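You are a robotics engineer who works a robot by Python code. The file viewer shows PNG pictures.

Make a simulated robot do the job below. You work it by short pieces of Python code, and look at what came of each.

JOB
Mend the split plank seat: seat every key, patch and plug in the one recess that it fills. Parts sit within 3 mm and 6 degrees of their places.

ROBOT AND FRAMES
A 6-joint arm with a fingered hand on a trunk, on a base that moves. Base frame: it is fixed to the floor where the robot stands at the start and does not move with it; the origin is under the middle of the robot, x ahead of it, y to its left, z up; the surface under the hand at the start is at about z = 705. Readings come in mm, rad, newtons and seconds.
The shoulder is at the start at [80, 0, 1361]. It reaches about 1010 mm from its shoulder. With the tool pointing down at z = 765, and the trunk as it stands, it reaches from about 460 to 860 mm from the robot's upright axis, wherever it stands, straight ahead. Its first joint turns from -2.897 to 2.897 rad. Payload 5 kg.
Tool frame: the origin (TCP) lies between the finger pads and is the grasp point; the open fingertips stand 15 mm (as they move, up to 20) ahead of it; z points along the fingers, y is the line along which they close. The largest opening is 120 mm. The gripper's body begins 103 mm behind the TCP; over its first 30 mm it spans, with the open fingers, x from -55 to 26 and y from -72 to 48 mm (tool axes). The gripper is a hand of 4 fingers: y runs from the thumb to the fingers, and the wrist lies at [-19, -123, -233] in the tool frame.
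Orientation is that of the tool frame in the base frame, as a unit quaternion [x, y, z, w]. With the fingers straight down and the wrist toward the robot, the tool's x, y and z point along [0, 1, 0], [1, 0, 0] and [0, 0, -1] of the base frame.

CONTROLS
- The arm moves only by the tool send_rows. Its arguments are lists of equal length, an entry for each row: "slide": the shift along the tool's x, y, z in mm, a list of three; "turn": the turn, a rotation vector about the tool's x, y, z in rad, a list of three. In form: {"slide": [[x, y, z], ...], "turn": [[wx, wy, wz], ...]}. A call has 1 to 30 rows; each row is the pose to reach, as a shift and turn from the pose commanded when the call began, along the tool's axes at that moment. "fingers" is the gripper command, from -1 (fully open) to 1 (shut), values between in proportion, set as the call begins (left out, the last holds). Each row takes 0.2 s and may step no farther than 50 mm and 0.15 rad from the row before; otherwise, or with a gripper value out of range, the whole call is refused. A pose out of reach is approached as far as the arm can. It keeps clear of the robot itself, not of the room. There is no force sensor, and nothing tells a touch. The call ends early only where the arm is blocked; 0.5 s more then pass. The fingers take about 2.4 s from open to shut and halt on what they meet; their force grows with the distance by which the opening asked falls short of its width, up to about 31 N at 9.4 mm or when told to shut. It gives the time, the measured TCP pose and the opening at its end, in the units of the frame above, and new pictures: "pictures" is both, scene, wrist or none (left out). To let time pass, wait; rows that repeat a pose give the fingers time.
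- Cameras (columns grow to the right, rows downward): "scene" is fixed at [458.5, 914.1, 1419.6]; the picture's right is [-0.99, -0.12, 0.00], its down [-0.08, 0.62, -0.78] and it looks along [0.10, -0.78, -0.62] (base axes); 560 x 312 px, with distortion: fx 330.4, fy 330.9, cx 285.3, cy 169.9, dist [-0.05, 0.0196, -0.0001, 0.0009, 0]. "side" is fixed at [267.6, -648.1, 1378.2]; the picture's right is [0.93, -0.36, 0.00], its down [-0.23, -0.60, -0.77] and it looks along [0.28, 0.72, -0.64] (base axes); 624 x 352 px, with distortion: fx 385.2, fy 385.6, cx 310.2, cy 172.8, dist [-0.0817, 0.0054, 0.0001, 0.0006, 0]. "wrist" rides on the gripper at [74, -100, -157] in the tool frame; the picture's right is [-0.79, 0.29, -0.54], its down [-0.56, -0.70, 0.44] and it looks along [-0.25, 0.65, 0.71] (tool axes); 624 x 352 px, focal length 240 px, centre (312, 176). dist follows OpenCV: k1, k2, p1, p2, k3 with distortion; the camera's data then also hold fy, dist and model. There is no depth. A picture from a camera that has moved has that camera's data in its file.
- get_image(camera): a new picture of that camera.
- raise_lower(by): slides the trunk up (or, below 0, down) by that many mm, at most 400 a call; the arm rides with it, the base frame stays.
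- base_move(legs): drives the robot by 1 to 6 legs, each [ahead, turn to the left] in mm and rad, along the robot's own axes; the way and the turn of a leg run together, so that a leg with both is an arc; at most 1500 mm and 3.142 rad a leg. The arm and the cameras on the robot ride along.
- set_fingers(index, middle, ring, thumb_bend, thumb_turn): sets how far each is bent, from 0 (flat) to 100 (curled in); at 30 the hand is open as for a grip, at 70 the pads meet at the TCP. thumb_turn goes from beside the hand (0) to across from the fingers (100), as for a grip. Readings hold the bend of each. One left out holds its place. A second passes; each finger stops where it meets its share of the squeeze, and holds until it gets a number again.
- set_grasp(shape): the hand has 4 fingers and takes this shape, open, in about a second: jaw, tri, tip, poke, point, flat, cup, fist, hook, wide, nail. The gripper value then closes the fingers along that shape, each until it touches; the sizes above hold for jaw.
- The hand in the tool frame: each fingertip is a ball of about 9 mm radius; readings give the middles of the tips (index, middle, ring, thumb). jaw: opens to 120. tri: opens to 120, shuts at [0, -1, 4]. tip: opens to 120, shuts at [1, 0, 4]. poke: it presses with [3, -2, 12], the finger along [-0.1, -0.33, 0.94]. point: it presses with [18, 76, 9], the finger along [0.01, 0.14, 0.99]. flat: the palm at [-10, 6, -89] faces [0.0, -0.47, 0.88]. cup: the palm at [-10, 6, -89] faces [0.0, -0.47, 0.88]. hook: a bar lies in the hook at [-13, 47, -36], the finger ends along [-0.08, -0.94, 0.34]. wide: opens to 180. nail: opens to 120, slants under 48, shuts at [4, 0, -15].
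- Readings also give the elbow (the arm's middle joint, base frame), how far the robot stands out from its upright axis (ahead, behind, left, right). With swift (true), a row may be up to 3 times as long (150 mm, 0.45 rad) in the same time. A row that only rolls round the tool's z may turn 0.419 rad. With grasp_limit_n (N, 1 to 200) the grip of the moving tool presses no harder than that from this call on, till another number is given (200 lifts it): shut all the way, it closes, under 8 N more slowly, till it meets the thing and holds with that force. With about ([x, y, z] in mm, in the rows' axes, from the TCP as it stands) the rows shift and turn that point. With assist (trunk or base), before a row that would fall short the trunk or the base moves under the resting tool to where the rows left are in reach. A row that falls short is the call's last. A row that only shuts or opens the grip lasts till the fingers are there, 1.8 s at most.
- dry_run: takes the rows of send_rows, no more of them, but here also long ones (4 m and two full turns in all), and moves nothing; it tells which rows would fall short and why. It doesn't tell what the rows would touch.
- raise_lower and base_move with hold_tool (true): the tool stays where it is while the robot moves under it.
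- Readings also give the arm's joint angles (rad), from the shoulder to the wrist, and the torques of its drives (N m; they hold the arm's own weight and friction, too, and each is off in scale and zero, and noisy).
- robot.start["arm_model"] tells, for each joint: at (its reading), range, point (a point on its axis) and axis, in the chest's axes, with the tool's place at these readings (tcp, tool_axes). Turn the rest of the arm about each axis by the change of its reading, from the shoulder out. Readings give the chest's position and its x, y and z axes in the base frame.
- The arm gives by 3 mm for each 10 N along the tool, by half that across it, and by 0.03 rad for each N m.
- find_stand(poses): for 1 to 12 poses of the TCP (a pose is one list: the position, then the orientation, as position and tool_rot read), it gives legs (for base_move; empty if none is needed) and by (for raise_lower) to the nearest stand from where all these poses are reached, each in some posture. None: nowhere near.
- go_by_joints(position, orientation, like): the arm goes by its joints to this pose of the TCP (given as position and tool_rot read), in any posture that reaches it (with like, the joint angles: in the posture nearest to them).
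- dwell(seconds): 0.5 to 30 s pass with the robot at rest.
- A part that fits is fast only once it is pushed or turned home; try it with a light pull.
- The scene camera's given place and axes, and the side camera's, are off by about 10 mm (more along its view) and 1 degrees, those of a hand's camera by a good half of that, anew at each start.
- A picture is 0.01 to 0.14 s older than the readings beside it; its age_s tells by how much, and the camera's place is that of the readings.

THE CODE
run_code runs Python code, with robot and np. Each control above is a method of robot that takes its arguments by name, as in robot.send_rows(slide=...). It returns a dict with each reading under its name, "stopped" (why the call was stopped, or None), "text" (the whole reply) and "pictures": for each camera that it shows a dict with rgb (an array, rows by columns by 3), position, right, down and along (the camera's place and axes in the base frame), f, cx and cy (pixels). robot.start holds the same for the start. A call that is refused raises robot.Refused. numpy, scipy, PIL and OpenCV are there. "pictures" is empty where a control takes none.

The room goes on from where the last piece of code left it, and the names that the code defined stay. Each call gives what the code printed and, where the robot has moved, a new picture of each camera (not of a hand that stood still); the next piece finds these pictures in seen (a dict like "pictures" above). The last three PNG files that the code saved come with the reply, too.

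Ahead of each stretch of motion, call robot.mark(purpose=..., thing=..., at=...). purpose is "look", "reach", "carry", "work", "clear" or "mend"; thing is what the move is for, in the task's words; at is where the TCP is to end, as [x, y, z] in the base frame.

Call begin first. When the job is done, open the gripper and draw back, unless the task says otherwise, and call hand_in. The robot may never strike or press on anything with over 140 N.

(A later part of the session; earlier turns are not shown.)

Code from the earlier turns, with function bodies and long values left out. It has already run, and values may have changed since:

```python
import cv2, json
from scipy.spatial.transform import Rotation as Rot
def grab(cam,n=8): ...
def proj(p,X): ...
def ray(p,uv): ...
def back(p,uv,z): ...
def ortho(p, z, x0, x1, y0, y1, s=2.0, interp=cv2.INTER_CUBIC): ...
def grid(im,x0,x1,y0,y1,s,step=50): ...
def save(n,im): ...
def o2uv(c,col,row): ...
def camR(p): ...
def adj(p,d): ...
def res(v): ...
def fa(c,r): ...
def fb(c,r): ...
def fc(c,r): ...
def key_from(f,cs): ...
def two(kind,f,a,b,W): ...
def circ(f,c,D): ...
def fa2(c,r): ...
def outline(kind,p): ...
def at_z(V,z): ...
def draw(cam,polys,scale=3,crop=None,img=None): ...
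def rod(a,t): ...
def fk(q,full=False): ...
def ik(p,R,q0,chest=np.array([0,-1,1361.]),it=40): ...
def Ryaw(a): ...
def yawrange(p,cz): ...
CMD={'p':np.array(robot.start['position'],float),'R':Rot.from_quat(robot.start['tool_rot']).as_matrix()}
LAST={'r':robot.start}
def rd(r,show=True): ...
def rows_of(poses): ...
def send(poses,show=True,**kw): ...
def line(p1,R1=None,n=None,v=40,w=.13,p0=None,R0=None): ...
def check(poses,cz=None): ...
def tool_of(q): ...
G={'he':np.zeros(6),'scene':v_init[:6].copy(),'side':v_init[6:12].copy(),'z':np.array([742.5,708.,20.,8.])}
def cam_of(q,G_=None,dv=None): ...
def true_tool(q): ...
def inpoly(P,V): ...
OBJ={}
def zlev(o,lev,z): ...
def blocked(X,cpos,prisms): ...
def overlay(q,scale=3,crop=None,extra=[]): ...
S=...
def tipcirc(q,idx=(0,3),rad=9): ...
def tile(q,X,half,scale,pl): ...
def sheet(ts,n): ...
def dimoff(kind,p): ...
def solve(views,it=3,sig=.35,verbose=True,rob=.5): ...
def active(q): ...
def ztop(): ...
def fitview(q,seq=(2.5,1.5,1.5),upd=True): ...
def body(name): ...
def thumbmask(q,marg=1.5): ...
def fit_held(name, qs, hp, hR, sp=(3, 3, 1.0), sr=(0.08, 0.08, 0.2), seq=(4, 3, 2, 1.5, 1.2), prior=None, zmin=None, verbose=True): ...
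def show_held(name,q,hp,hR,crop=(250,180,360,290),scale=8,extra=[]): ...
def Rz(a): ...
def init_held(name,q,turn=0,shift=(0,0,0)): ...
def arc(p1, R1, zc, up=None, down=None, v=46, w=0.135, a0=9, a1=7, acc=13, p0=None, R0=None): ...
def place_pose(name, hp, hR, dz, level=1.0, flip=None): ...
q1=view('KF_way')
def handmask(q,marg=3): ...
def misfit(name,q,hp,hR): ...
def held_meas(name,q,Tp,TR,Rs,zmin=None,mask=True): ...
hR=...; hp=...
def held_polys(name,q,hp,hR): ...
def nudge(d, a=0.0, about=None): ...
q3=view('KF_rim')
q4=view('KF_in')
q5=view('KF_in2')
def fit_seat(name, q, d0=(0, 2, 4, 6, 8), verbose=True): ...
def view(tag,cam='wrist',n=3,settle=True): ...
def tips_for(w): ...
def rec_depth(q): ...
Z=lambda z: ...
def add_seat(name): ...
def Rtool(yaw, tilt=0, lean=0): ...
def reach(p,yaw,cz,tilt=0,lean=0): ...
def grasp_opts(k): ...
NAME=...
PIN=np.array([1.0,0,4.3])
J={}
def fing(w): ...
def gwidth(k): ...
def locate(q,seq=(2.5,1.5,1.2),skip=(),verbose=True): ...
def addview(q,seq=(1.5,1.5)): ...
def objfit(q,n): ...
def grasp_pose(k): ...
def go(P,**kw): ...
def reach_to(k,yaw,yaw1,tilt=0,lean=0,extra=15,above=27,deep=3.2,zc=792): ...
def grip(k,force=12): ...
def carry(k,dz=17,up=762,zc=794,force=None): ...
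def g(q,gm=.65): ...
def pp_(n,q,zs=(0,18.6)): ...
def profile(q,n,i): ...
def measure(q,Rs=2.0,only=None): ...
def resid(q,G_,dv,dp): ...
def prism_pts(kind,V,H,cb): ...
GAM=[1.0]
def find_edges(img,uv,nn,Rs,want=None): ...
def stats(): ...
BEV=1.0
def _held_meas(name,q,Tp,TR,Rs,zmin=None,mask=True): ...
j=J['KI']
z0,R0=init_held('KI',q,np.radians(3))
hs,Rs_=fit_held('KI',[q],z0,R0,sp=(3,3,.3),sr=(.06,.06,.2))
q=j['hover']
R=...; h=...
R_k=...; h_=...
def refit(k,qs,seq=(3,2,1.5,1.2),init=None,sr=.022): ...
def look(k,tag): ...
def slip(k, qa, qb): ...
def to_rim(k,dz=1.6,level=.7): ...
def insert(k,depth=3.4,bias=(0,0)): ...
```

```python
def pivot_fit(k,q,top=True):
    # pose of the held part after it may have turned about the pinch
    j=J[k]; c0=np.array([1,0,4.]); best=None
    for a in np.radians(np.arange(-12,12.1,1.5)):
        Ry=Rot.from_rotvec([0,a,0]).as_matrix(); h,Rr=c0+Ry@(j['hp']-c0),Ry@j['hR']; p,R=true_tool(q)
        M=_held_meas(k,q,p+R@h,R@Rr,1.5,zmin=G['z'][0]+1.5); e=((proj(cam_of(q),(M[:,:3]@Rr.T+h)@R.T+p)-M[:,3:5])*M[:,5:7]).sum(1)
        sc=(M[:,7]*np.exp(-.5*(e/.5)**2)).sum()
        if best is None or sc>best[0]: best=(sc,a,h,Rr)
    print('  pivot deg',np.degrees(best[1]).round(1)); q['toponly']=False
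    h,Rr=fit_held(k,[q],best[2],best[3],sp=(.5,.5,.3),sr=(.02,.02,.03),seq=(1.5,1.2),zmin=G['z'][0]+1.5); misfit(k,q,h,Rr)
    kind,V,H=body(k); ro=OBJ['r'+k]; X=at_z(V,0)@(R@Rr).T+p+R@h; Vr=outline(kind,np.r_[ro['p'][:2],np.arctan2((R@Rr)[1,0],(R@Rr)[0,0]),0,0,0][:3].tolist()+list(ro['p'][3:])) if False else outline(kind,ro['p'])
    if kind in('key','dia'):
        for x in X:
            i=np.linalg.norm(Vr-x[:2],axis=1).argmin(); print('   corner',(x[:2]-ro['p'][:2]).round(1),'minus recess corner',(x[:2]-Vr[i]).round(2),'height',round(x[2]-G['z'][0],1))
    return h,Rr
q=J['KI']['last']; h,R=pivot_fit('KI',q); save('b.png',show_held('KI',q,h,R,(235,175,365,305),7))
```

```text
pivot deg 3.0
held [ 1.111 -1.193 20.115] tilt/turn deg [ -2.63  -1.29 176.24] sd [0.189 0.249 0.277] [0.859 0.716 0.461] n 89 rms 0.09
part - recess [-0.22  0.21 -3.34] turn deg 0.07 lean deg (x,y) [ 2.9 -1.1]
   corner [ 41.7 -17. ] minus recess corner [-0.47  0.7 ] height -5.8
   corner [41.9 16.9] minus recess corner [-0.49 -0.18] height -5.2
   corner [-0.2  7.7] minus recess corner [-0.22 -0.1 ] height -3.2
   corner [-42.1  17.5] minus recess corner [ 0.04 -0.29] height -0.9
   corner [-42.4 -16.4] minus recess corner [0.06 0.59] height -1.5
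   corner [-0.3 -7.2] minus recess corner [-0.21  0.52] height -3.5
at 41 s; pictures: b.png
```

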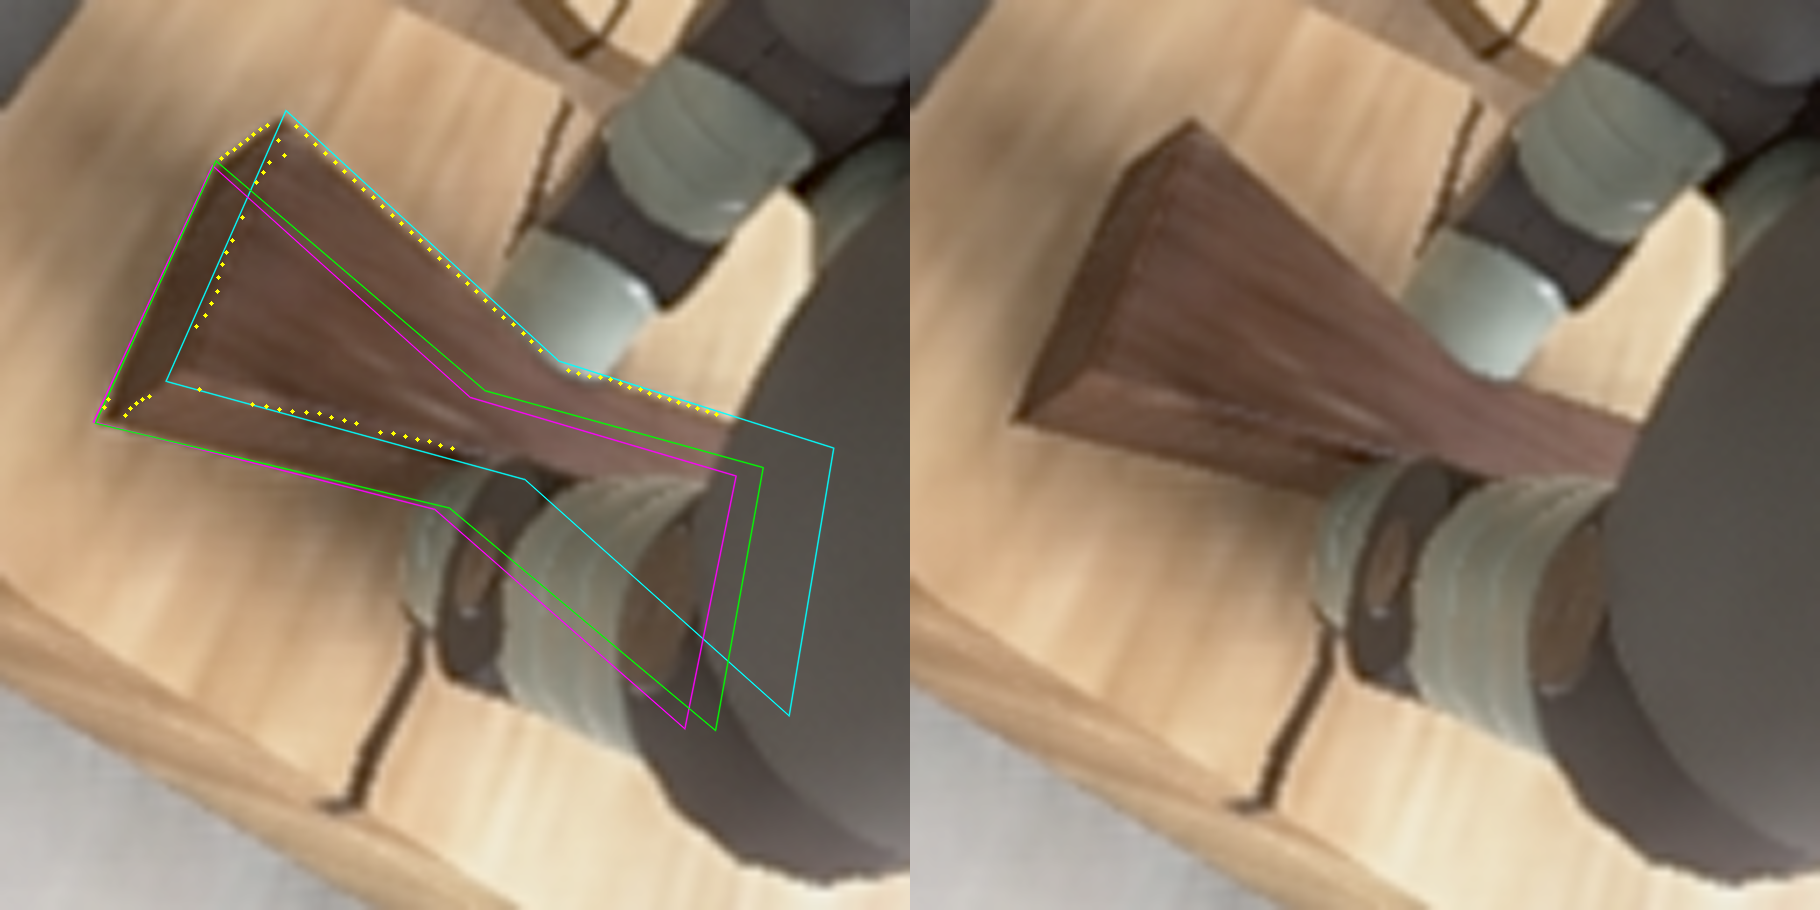

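```python
def seat_fit(k,q,verbose=True):
    ro=OBJ['r'+k]; p,R=true_tool(q); out=[]; th=ro['p'][2]; c=cam_of(q); zm=G['z'][0]+1.5
    for d in np.arange(-1,10.6,.5):
        T=np.r_[ro['p'][:2],G['z'][0]-d]; M=_held_meas(k,q,T,Rz(th),1.5,zmin=zm)
        e=((proj(c,M[:,:3]@Rz(th).T+T)-M[:,3:5])*M[:,5:7]).sum(1); out.append((float((M[:,7]*np.exp(-.5*(e/.5)**2)).sum()/(M[:,7].sum()+8)),d))
    sc,d=max(out); h,Rr=R.T@(np.r_[ro['p'][:2],G['z'][0]-d]-p),R.T@Rz(th); q['toponly']=False
    h,Rr=fit_held(k,[q],h,Rr,sp=(.3,.3,3),sr=(.05,.05,.02 if ro['kind']!='circ' else .001),seq=(1.8,1.3,1.2),zmin=zm,verbose=False); d_,a=misfit(k,q,h,Rr)
    lean=np.degrees(np.arccos((R@Rr)[2,2])); ok=d_[2]<-7 and lean<3 and sc>.4; print('  score',round(sc,2),'at depth',d,'SEATED' if ok else 'NOT SEATED')
    save('a.png',show_held(k,q,h,Rr,(235,175,365,305),7)); return ok,h,Rr
def release(k,extra=11):
    j=J[k]; w=gwidth(k)+extra; robot.mark(purpose='clear',thing=NAME[k],at=CMD['p'].tolist())
    r=send([nudge([0,0,0])],fingers=fing(w),show=False)
    q=view(k+'_rel'); q['log']['fingertips']=tips_for(w) if abs(r['width']-w)>3 else r['fingertips']; q['held']=(k,j['hp']+[0,0,3],j['hR']); locate(q); j['last']=q
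    ok,h,Rr=seat_fit(k,q); j['rel']=(h,Rr); return ok
def press(k):
    j=J[k]; R=CMD['R']; p,_=true_tool(j['last']); off=p-CMD['p']; top=G['z'][0]-G['z'][3]+G['z'][2]
    xy=OBJ['r'+k]['p'][:2]-(R@PIN)[:2]-off[:2]; Z=lambda z:(np.r_[xy,top+z],R)
    robot.mark(purpose='work',thing=NAME[k]+': press it home',at=[*xy,top+13])
    go([Z(16),Z(23),Z(23),Z(18),Z(13),Z(9.5)],fingers=1,grasp_limit_n=12); r=LAST['r']
    print('  pressed at',round(r['position'][2]-top,1),'over its top, gave',round(r['position'][2]-CMD['p'][2],1),r['stopped']); add_seat(k)
go([nudge([.9,0,-.2])]); look('KI','in2'); release('KI')
```

```text
cam KI_in2 n 233 rms 0.08 dv [-0.57 -0.82  1.03] sd [0.13 0.14 0.16] true-cmd [ 0.89 -0.64  0.51] [ 0.16 -0.14 -0.08]
part - recess [ 0.55  0.12 -3.36] turn deg -0.22 lean deg (x,y) [-0.4 -0.8]
  slip px [1.14, -0.3, 0.15] torque 15.94 8.52
  cam KI_rel n 231 rms 0.08 dv [-0.63 -0.84  1.05] sd [0.13 0.14 0.16] true-cmd [ 0.72 -0.65  0.65] [ 0.16 -0.16 -0.07]
part - recess [ 0.01 -0.01 -8.63] turn deg 0.47 lean deg (x,y) [1.3 0. ]
  score 0.72 at depth 8.5 SEATED
at 43 s; pictures: scene, wrist, side, a.png
```

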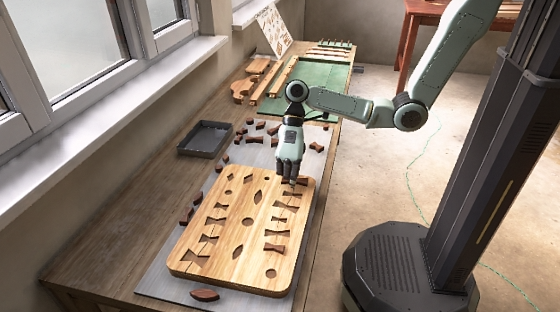

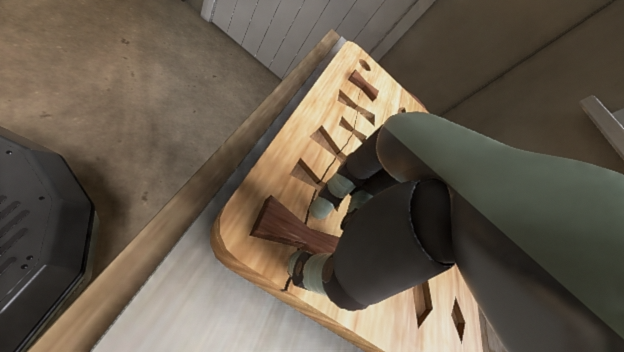

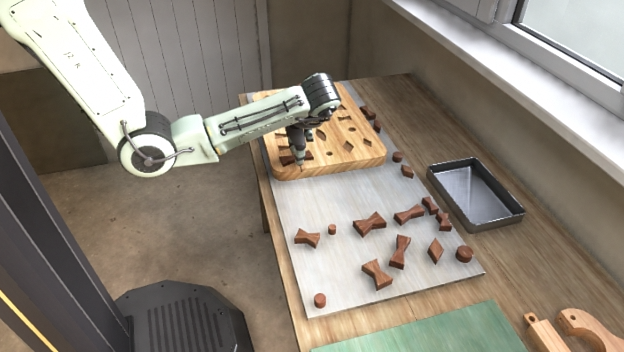

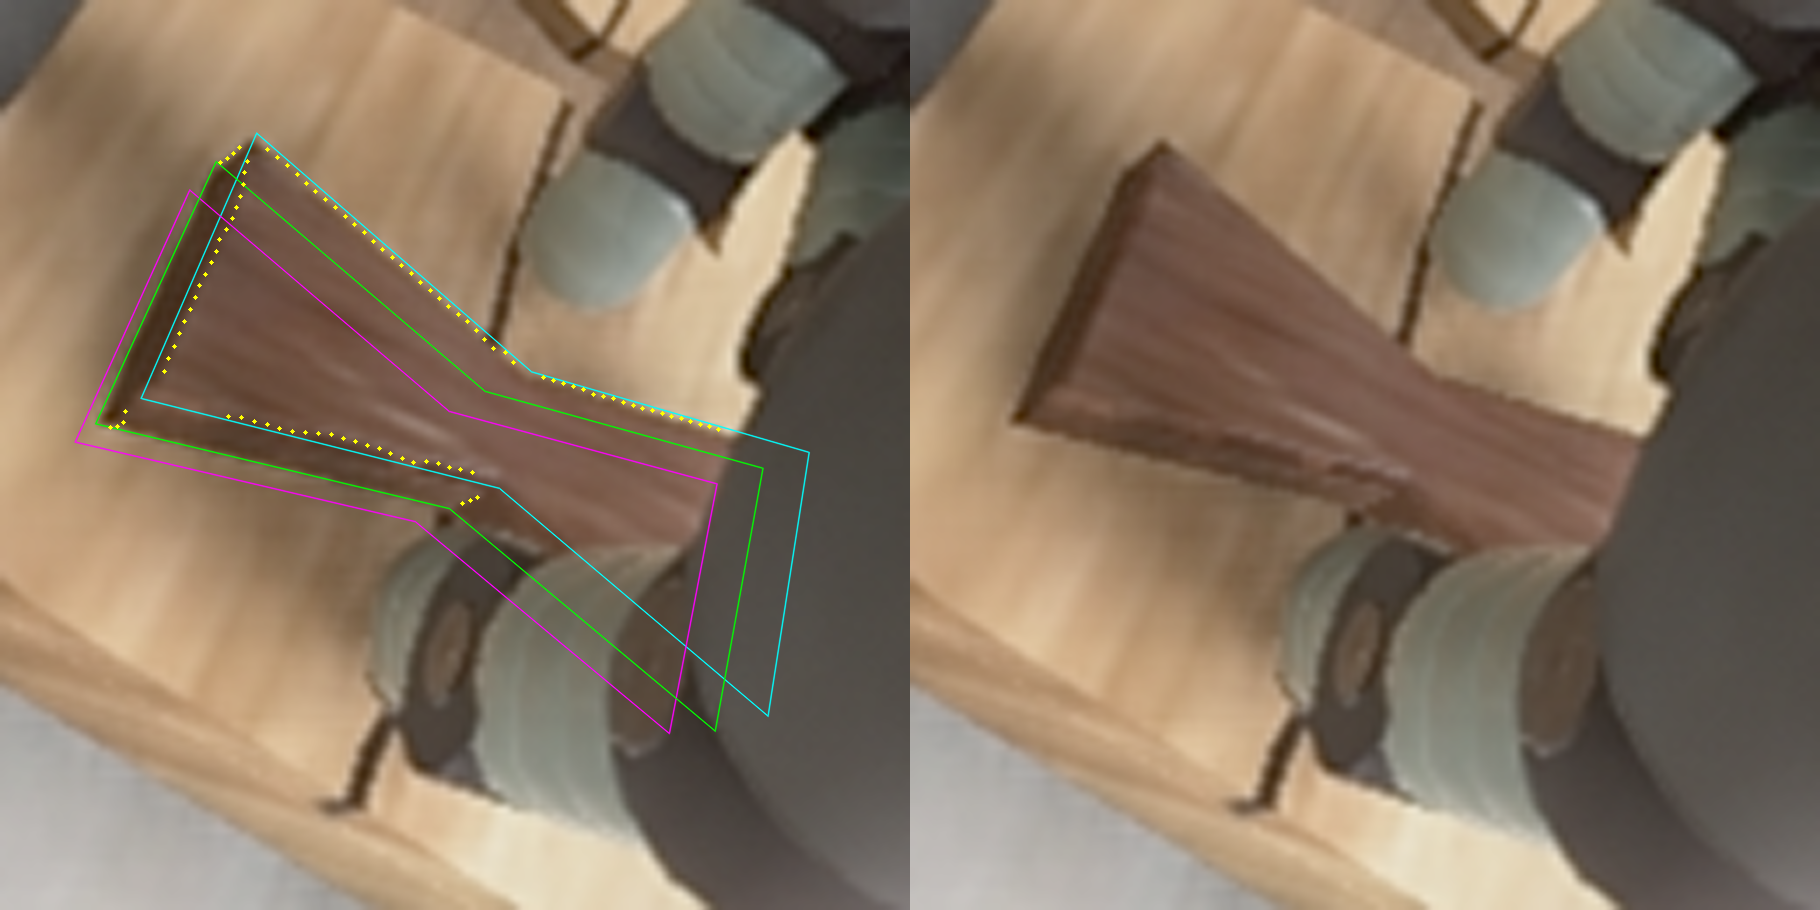

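```python
press('KI'); reach_to('KE',-43,73)
```

```text
pressed at 12.4 over its top, gave 2.9 None
  cam KE_pre n 500 rms 0.36 dv [-0.13 -0.31 -0.41] sd [0.05 0.05 0.09] true-cmd [ 0.06 -1.46  1.06] [ 0.03 -0.14 -0.35]
  part edges 78 0.56
  part [ 619.85 -233.53   -2.32   76.06   30.68   13.24] change [-0.02 -0.05  0.   -0.06 -0.06 -0.21] (79, 0.1839759768115371)
at 49 s; pictures: scene, wrist, side, a.png
```

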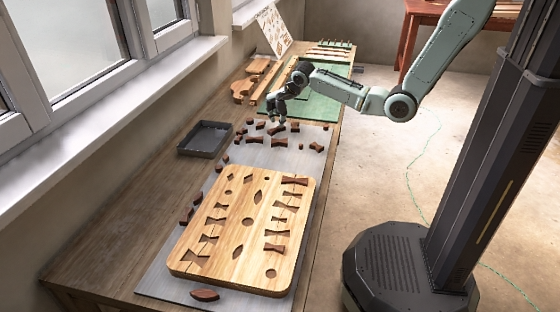

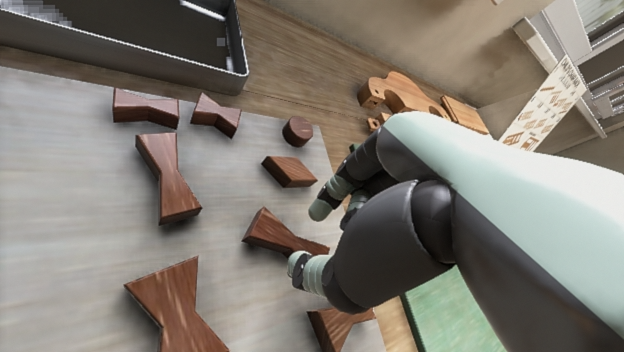

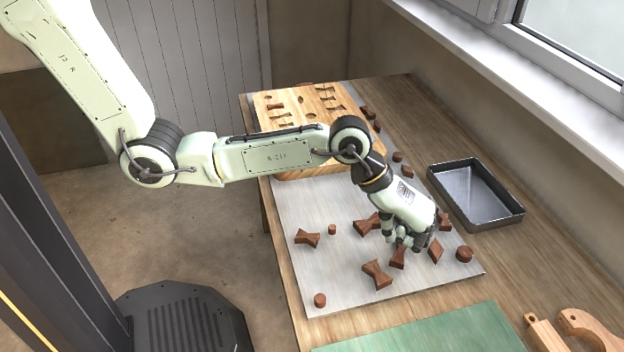

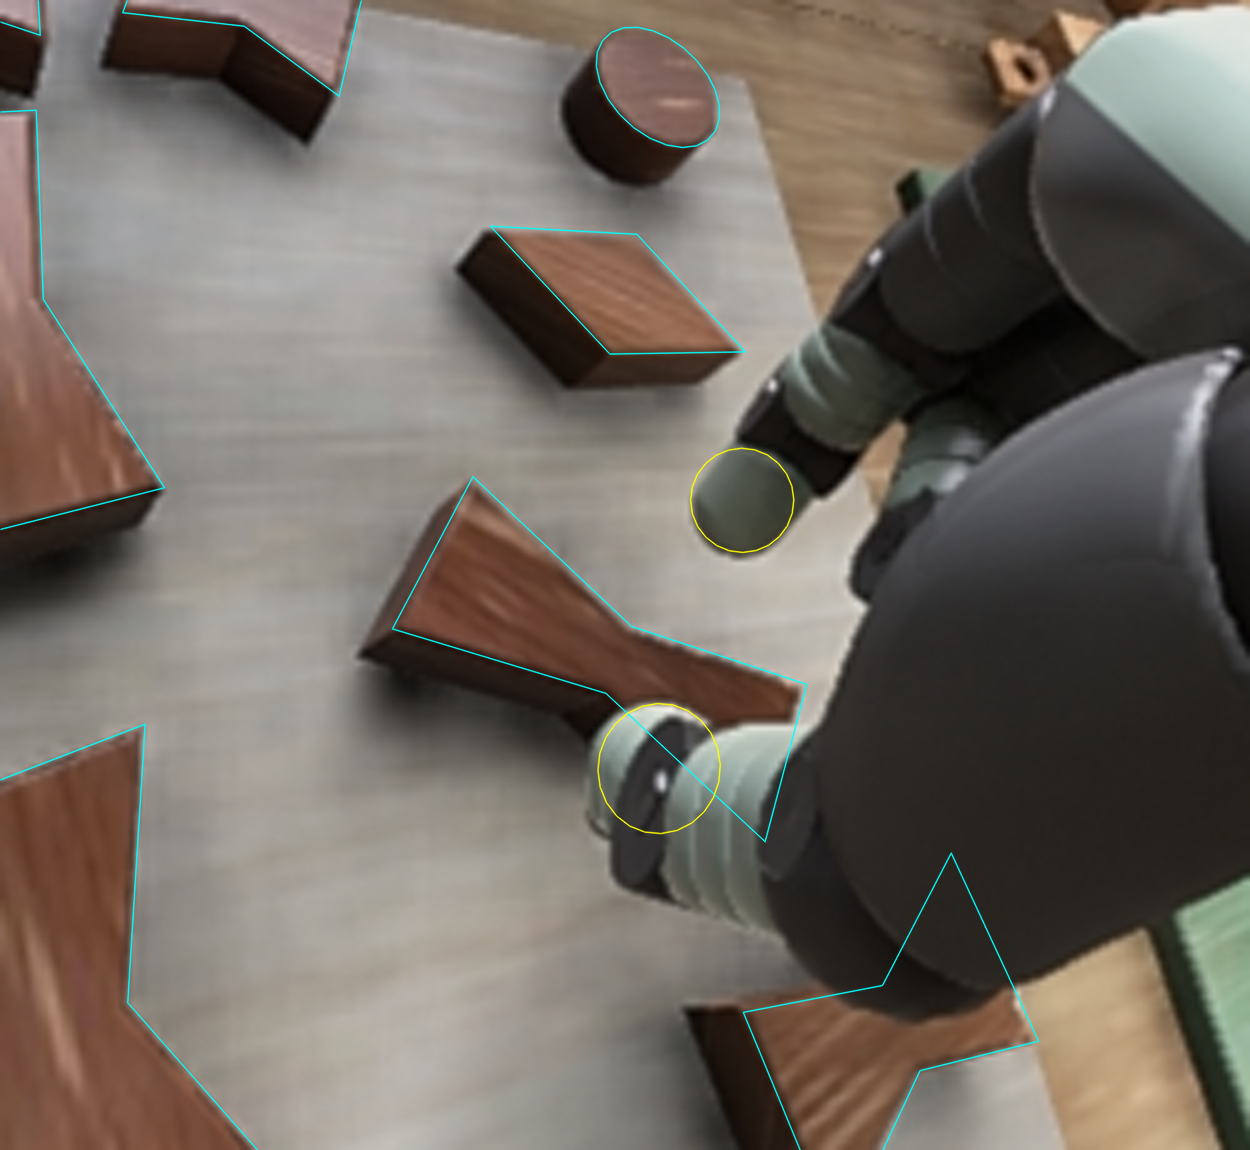

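```python
def pick(k,**kw):
    assert J[k]['ok']; grip(k); J[k]['Rpri']=J[k]['hR']
    if LAST['r']['width']>gwidth(k)-7: carry(k,**kw)
pick('KE'); print(G['z'],G['he'])
```

```text
cam KE_shut n 545 rms 0.26 dv [0.16 1.09 0.28] sd [0.03 0.03 0.06] true-cmd [ 1.31 -1.7   0.58] [ 0.09 -0.14 -0.32]
  width 12.4 expected 14.2 tips [2.1, 12.4, 4.4] [-0.1, -15.9, 2.8] on mat [ 0.45 -0.77 19.64]
held [ 0.523 -1.88  19.599] tilt/turn deg [  0.63   1.07 177.05] sd [0.122 0.171 0.272] [0.568 0.525 0.275] n 130 rms 0.15
  cam KE_hover n 292 rms 0.16 dv [-0.97 -0.22  0.12] sd [0.06 0.05 0.12] true-cmd [ 1.33 -0.99  0.52] [-0.33 -0.12  0.08]
held [ 0.495 -1.423 19.283] tilt/turn deg [  0.46   0.5  177.19] sd [0.144 0.164 0.147] [0.741 0.672 0.418] n 121 rms 0.28
held [ 0.471 -1.404 19.282] tilt/turn deg [  0.47   0.51 177.19] sd [0.144 0.164 0.147] [0.742 0.672 0.419] n 121 rms 0.28
part - recess [ 1.53 -0.75 18.  ] turn deg -0.07 lean deg (x,y) [-0.3  0.3]
  width 12.5 rec [526.36 227.44  -0.3   76.68  31.74  14.21] (20, 0.12481369307320335)
[747.93  716.467  19.16    8.303   0.04    0.432] [ 0.853 -6.976  6.813 -0.013 -0.004 -0.006]
at 56 s; pictures: scene, wrist, side, b.png, c.png
```

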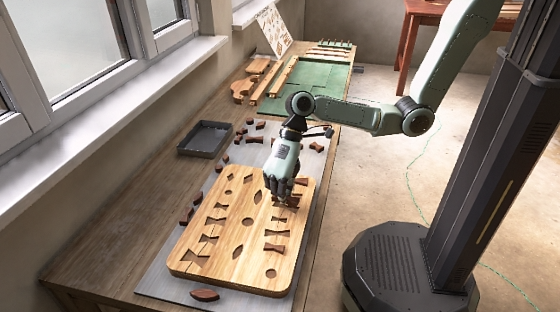

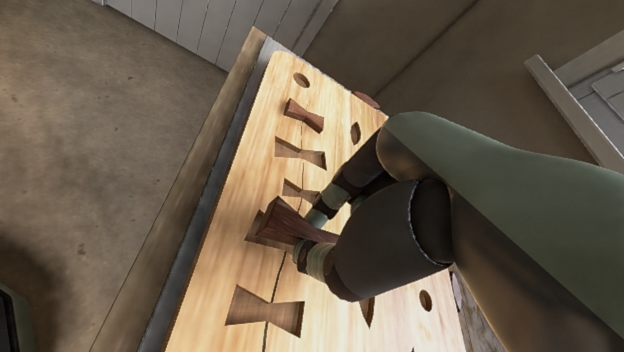

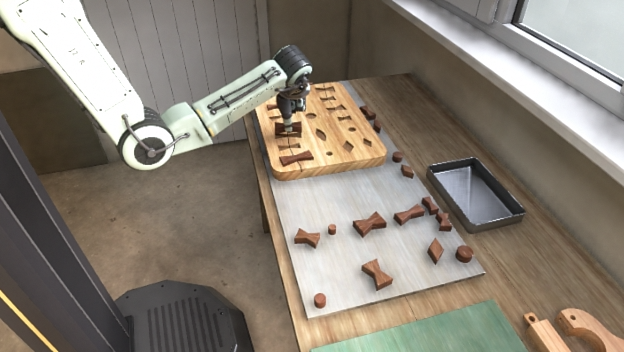

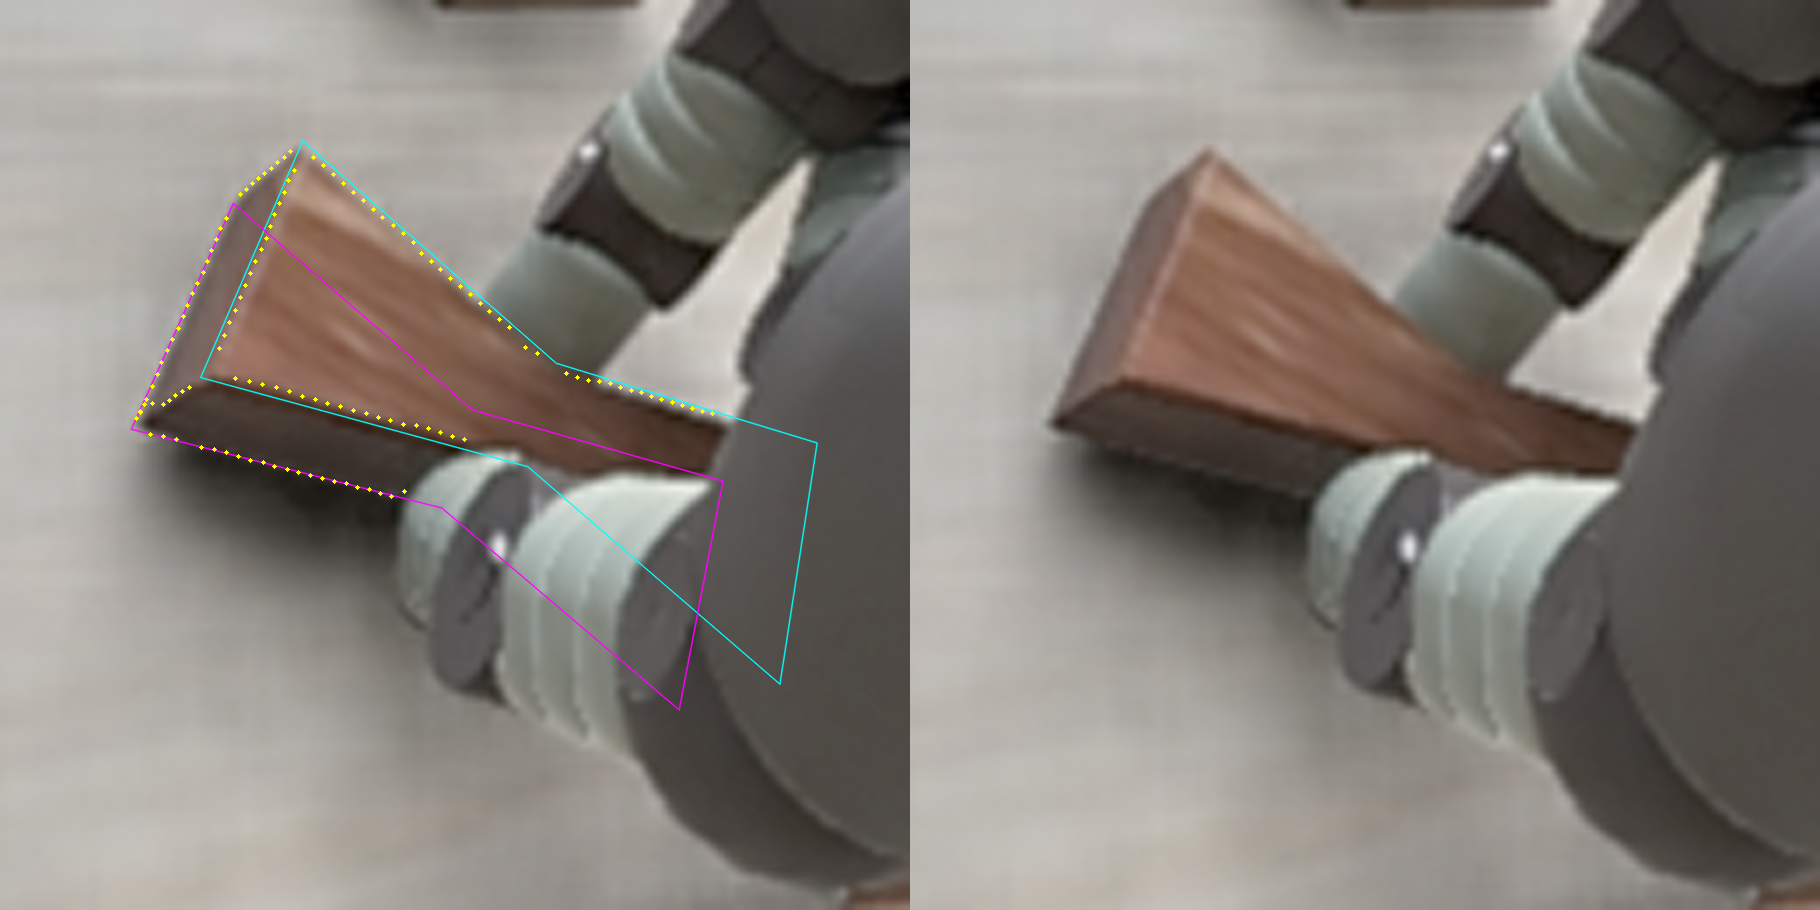

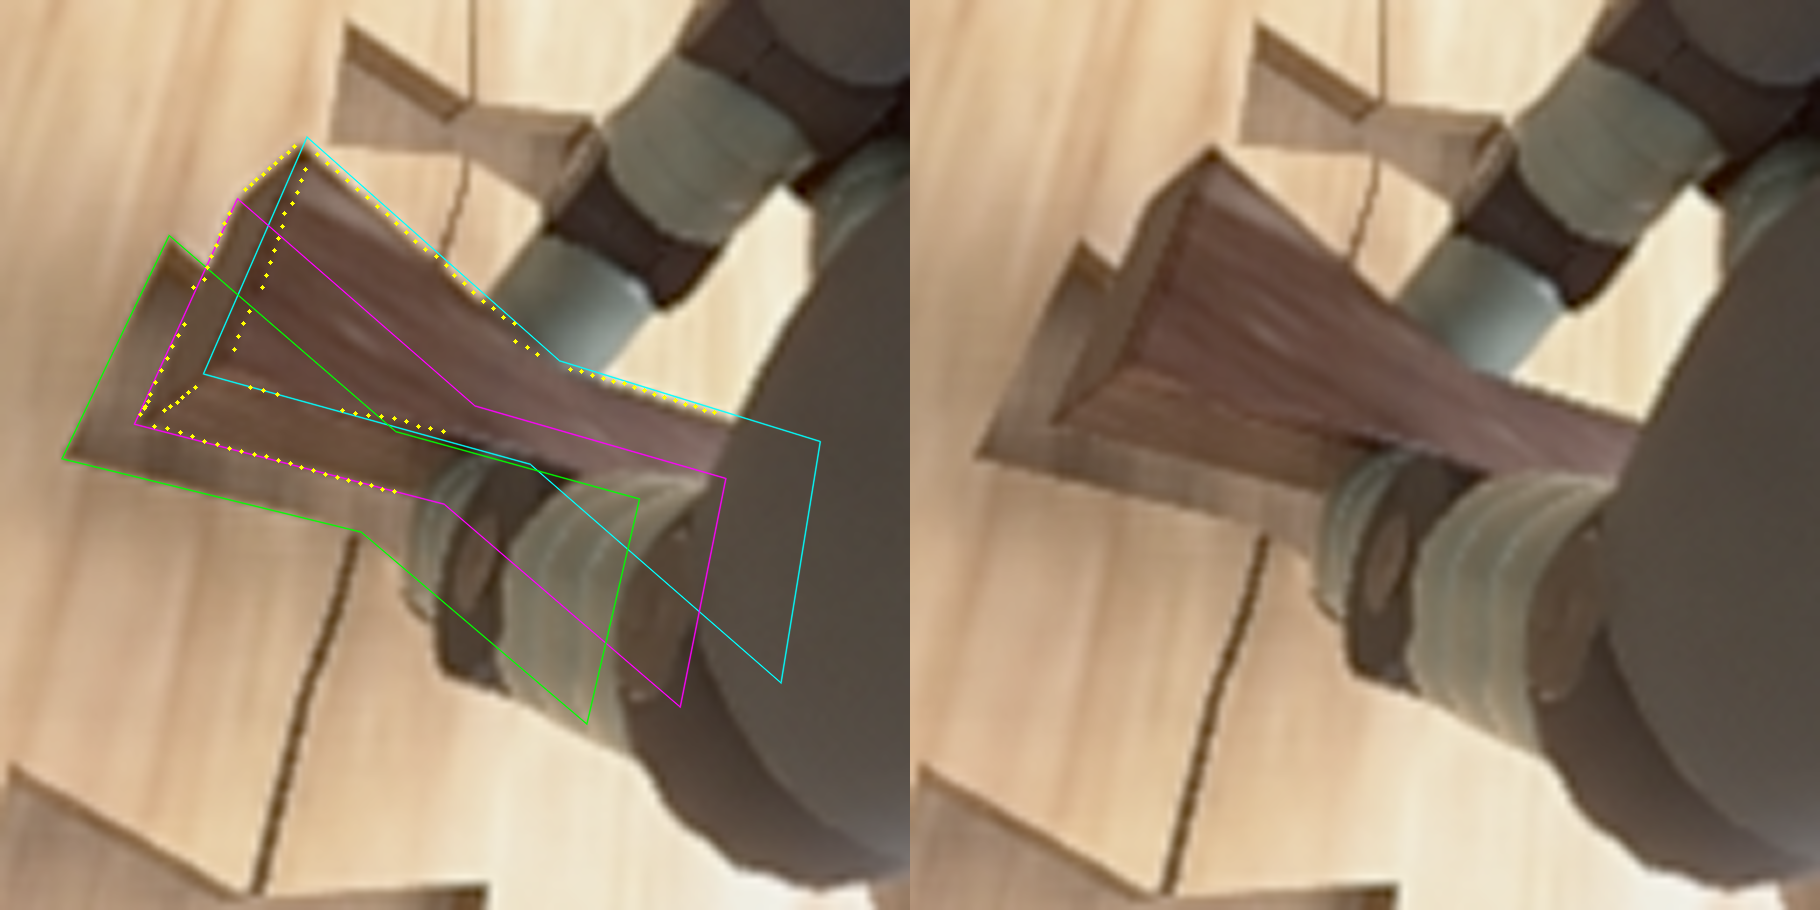

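```python
BIAS=np.array([-.3,.25,0])
def biasv():
    b=CMD['R']@BIAS; return np.r_[b[:2],0]
def to_rim(k,dz=2.2,level=.7):
    j=J[k]; p,R=true_tool(j['last']); pp,Rp=place_pose(k,j['hp'],j['hR'],dz,level)
    Rc=Rp@R.T@CMD['R']; pc=CMD['p']+pp-p+biasv(); h=CMD['p'][2]-pc[2]
    go([(pc+[0,0,h*.55],Rc),(pc+[0,0,h*.18],Rc),(pc,Rc)]); d,a=look(k,'rim'); j['last']['HM']=[]
    save('c.png',show_held(k,j['last'],j['hp'],j['hR'],(235,175,365,305),7)); return d,a
def set_in(k,depth=3.4):
    j=J[k]; d,a=to_rim(k)
    if np.linalg.norm((d-biasv())[:2])>1.5 or np.nanmax(np.abs(slip(k,j['hover'],j['last'])))>.6: print('look first'); return False
    d,a=insert(k,depth,biasv()[:2]); s=np.nanmax(np.abs(slip(k,j['hover'],j['last'])))
    if d[2]>-2.2 or s>.8: print('not sure that it is in'); return False
    return release(k)
set_in('KE')
```

```text
cam KE_rim n 280 rms 0.11 dv [-0.88 -0.88 -0.06] sd [0.06 0.04 0.11] true-cmd [ 0.91 -0.84  0.21] [-0.34 -0.28 -0.06]
part - recess [0.18 0.23 1.77] turn deg -0.11 lean deg (x,y) [-0.2  0.2]
  slip px [0.03, 0.04, -0.02] torque 16.02 10.23
part - recess [0.18 0.23 1.77] turn deg -0.11 lean deg (x,y) [-0.2  0.2]
  cam KE_in n 285 rms 0.12 dv [-1.01 -0.1   0.36] sd [0.06 0.04 0.1 ] true-cmd [ 0.95 -0.57  0.86] [-0.32 -0.25 -0.22]
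part - recess [ 0.4   0.4  -2.75] turn deg -0.16 lean deg (x,y) [-0.2  0.2]
  slip px [0.02, 0.05, -0.04] torque 16.12 8.9
  cam KE_rel n 283 rms 0.11 dv [-1.02 -0.04  0.33] sd [0.06 0.04 0.11] true-cmd [ 0.75 -0.87  1.26] [-0.39 -0.26 -0.21]
part - recess [-0.03 -0.01 -7.98] turn deg 0.64 lean deg (x,y) [ 0.6 -1.5]
  score 0.7 at depth 8.5 SEATED
at 60 s; pictures: scene, wrist, side, c.png, b.png, a.png
```

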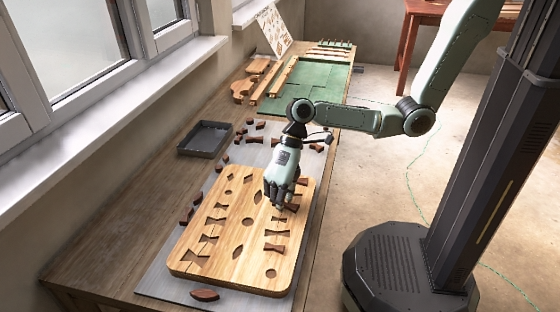

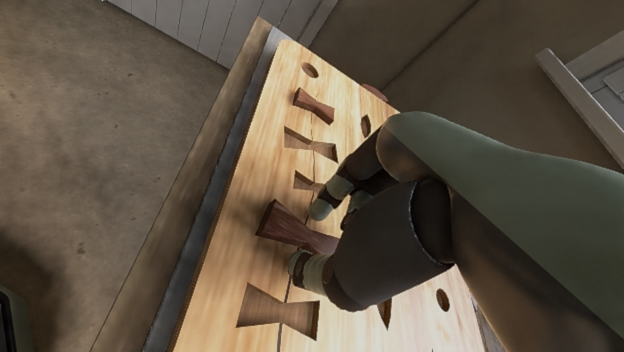

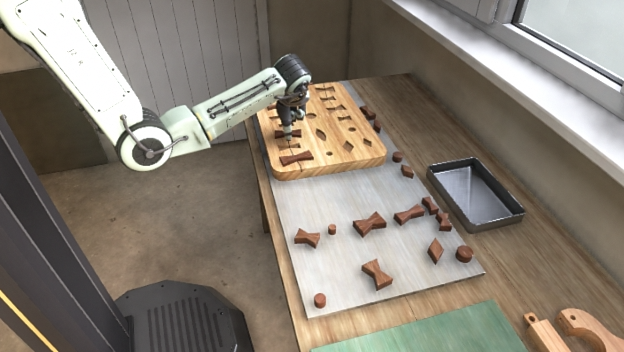

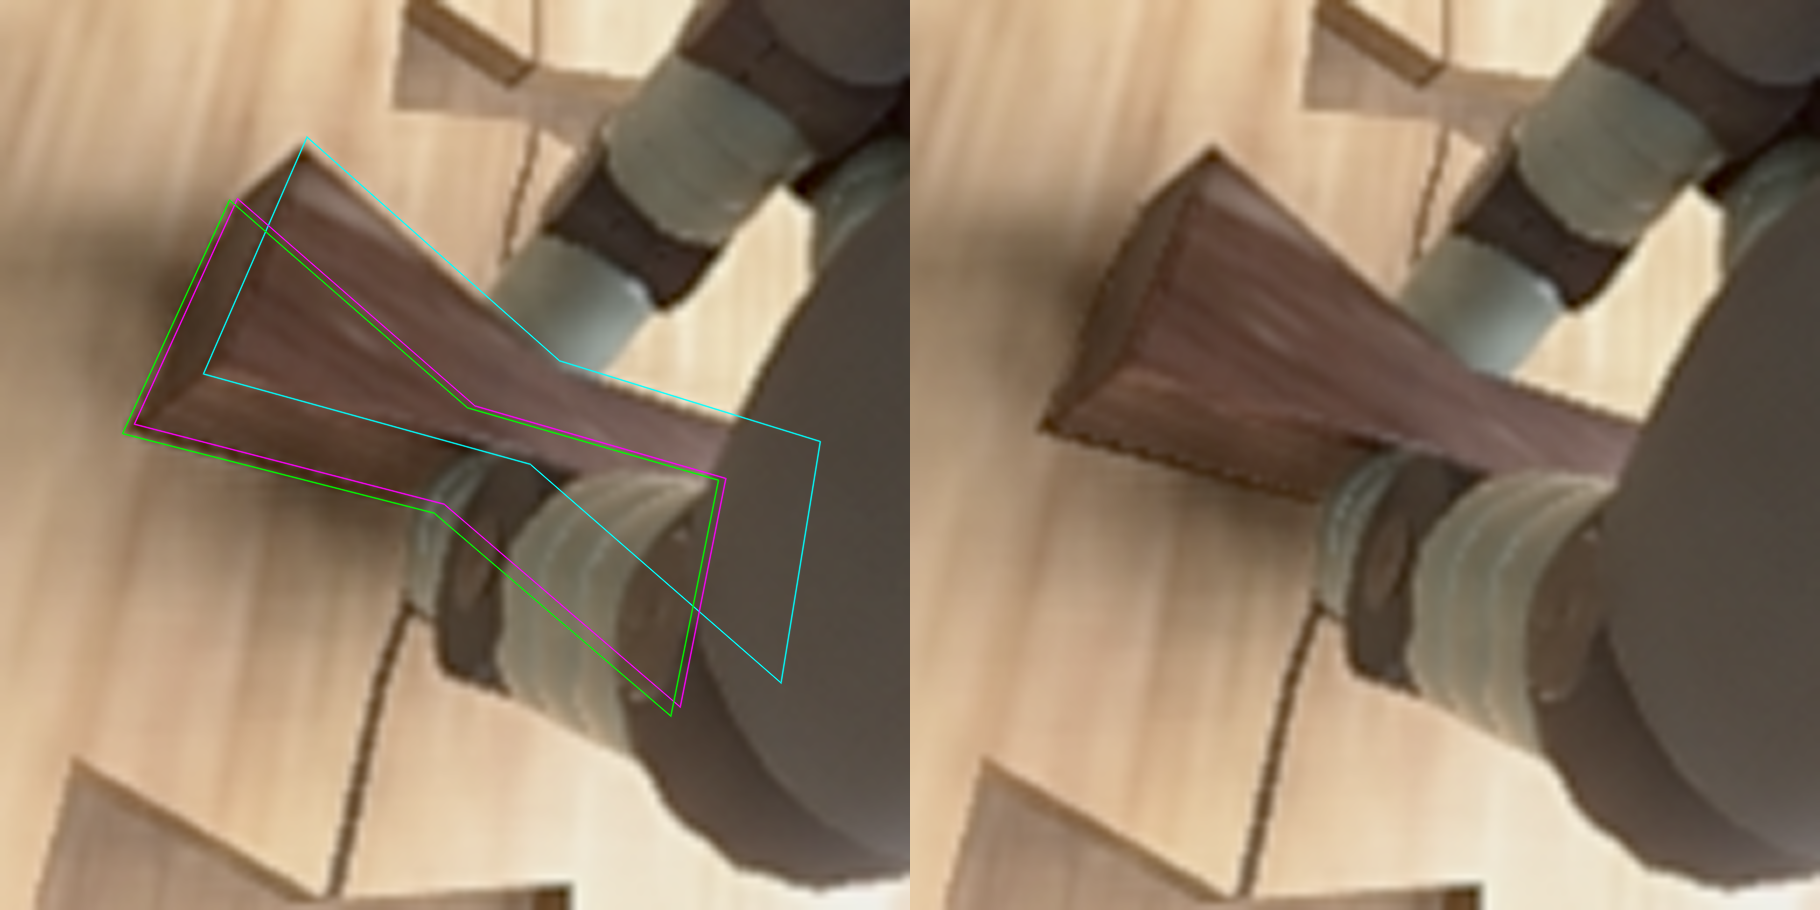

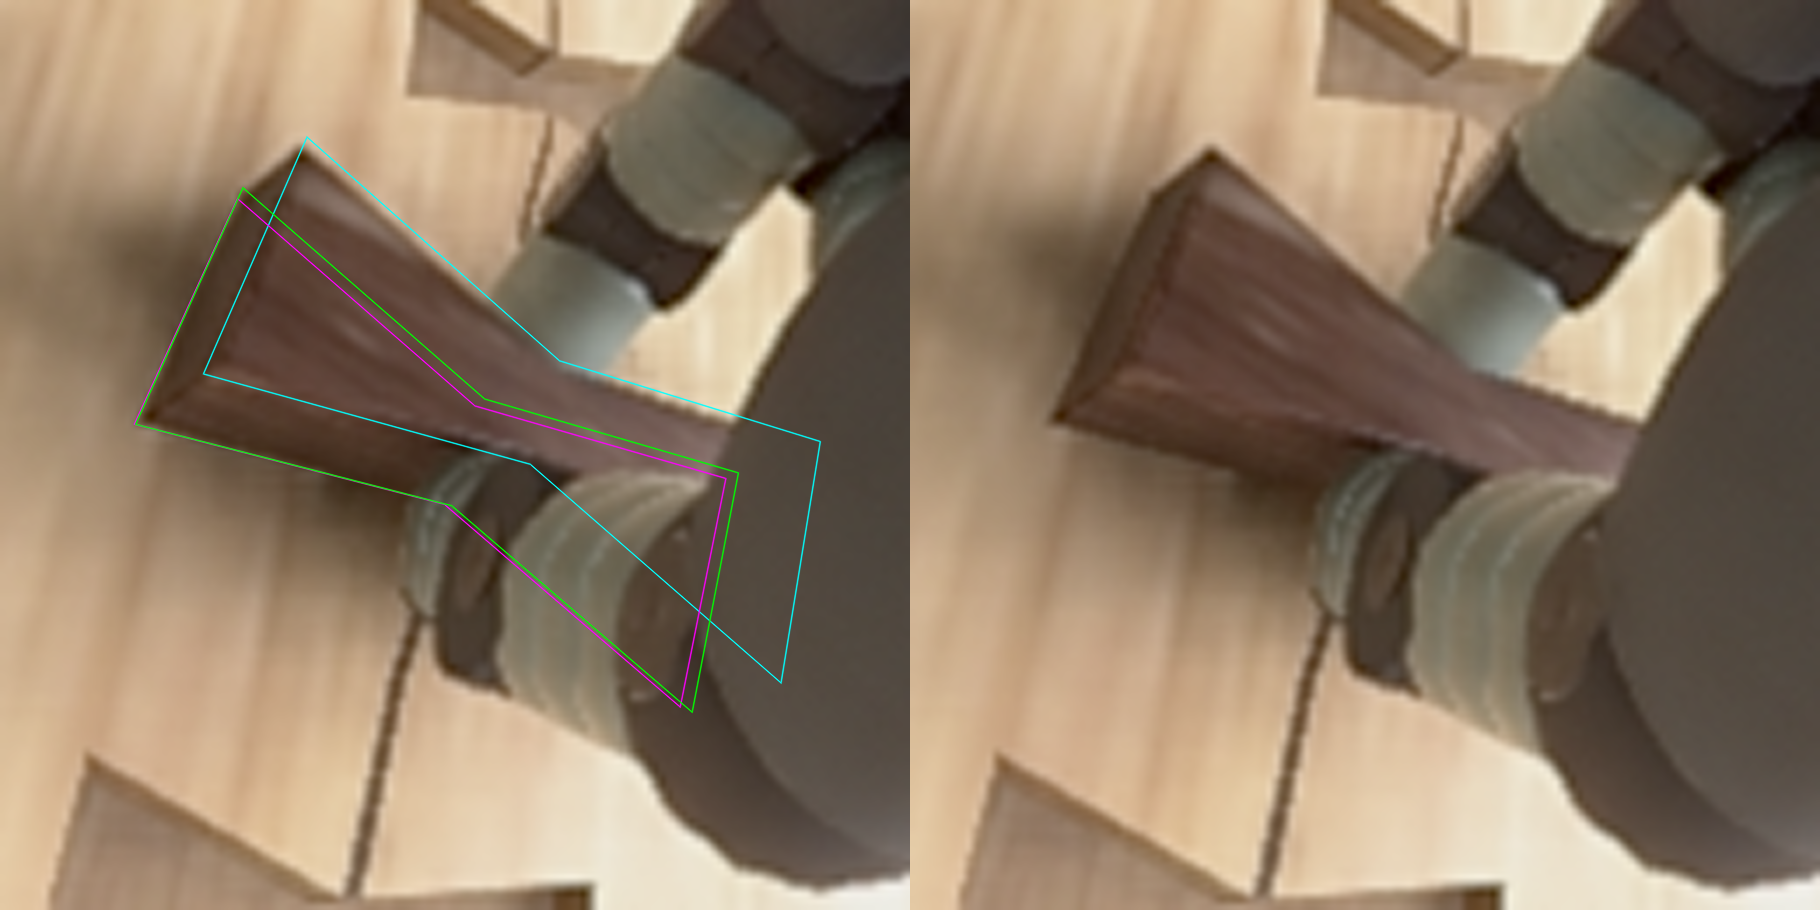

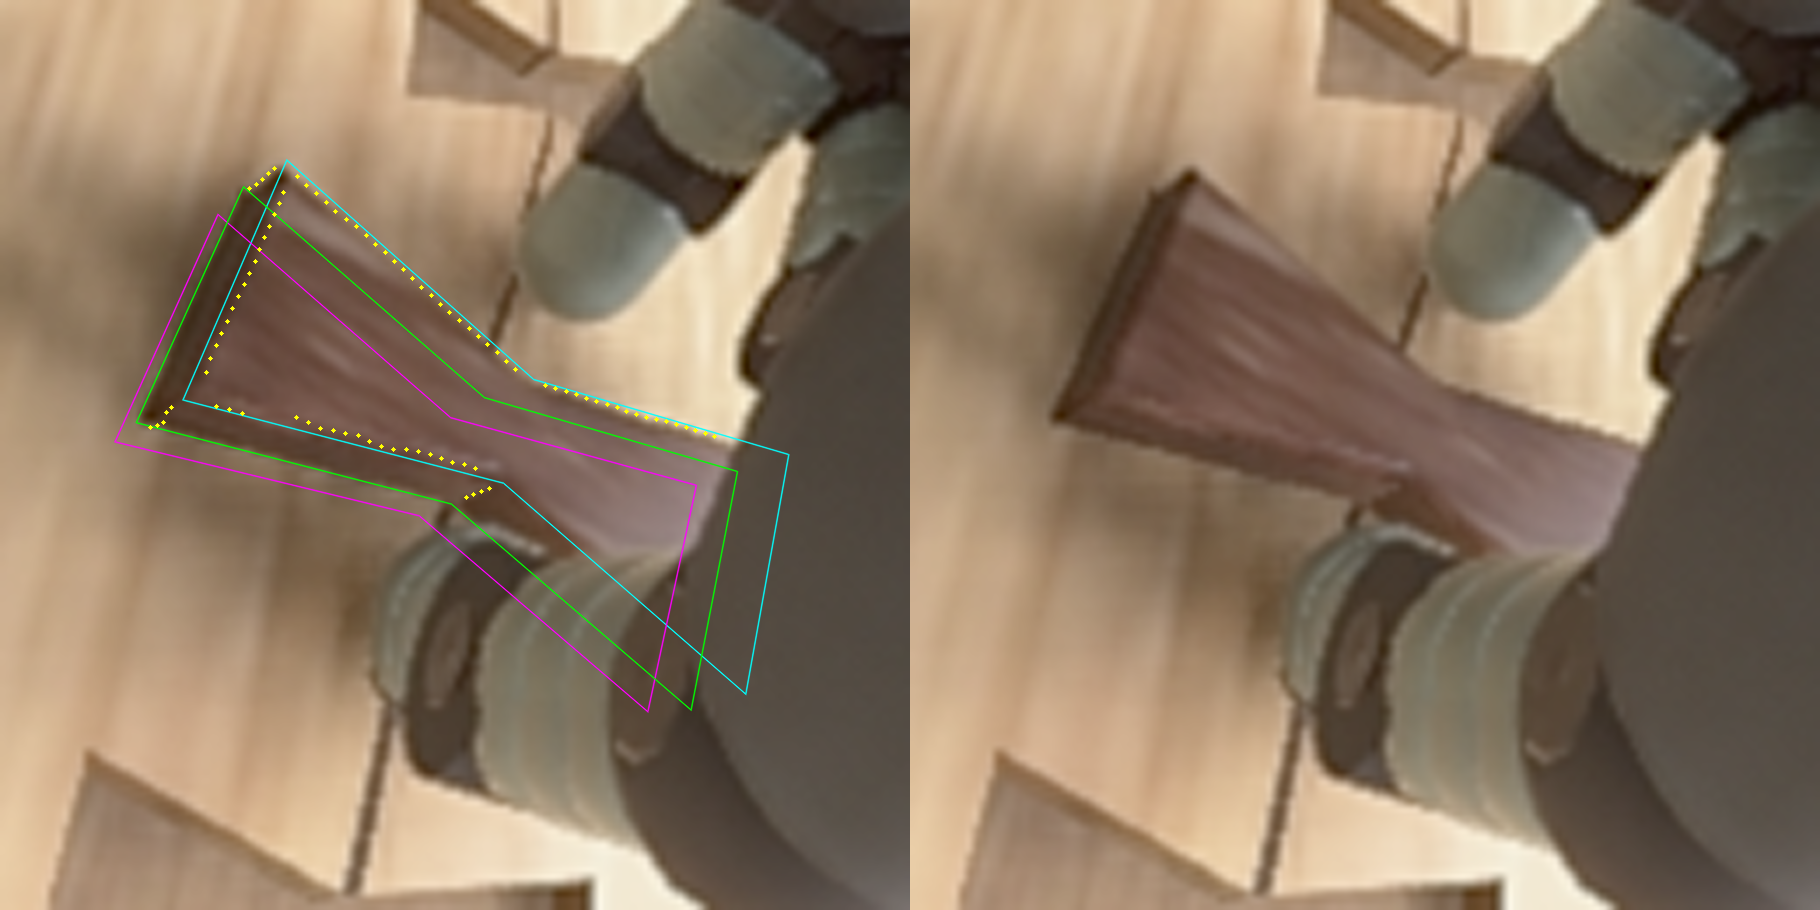

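```python
_save=save; BUF=[]
def save(n,im): BUF.append(im)
def flush(h=480):
    ts=[]
    for im in BUF[-4:]:
        if im.shape[1]>1.8*im.shape[0]: im=im[:,:im.shape[1]//2]
        ts.append(cv2.resize(np.clip(im,0,255).astype(np.uint8),(h,h),interpolation=cv2.INTER_AREA))
    BUF.clear()
    if ts: _save('s.png',np.hstack(ts))
press('KE'); reach_to('KB',-23,81,extra=13); flush(700)
```

```text
pressed at 12.6 over its top, gave 3.1 None
  cam KB_pre n 265 rms 0.28 dv [ 0.88  0.88 -0.01] sd [0.07 0.08 0.15] true-cmd [ 1.67 -1.47  1.9 ] [-0.16  0.03  0.01]
  part edges 46 1.54
at 65 s; pictures: scene, wrist, side, s.png
```

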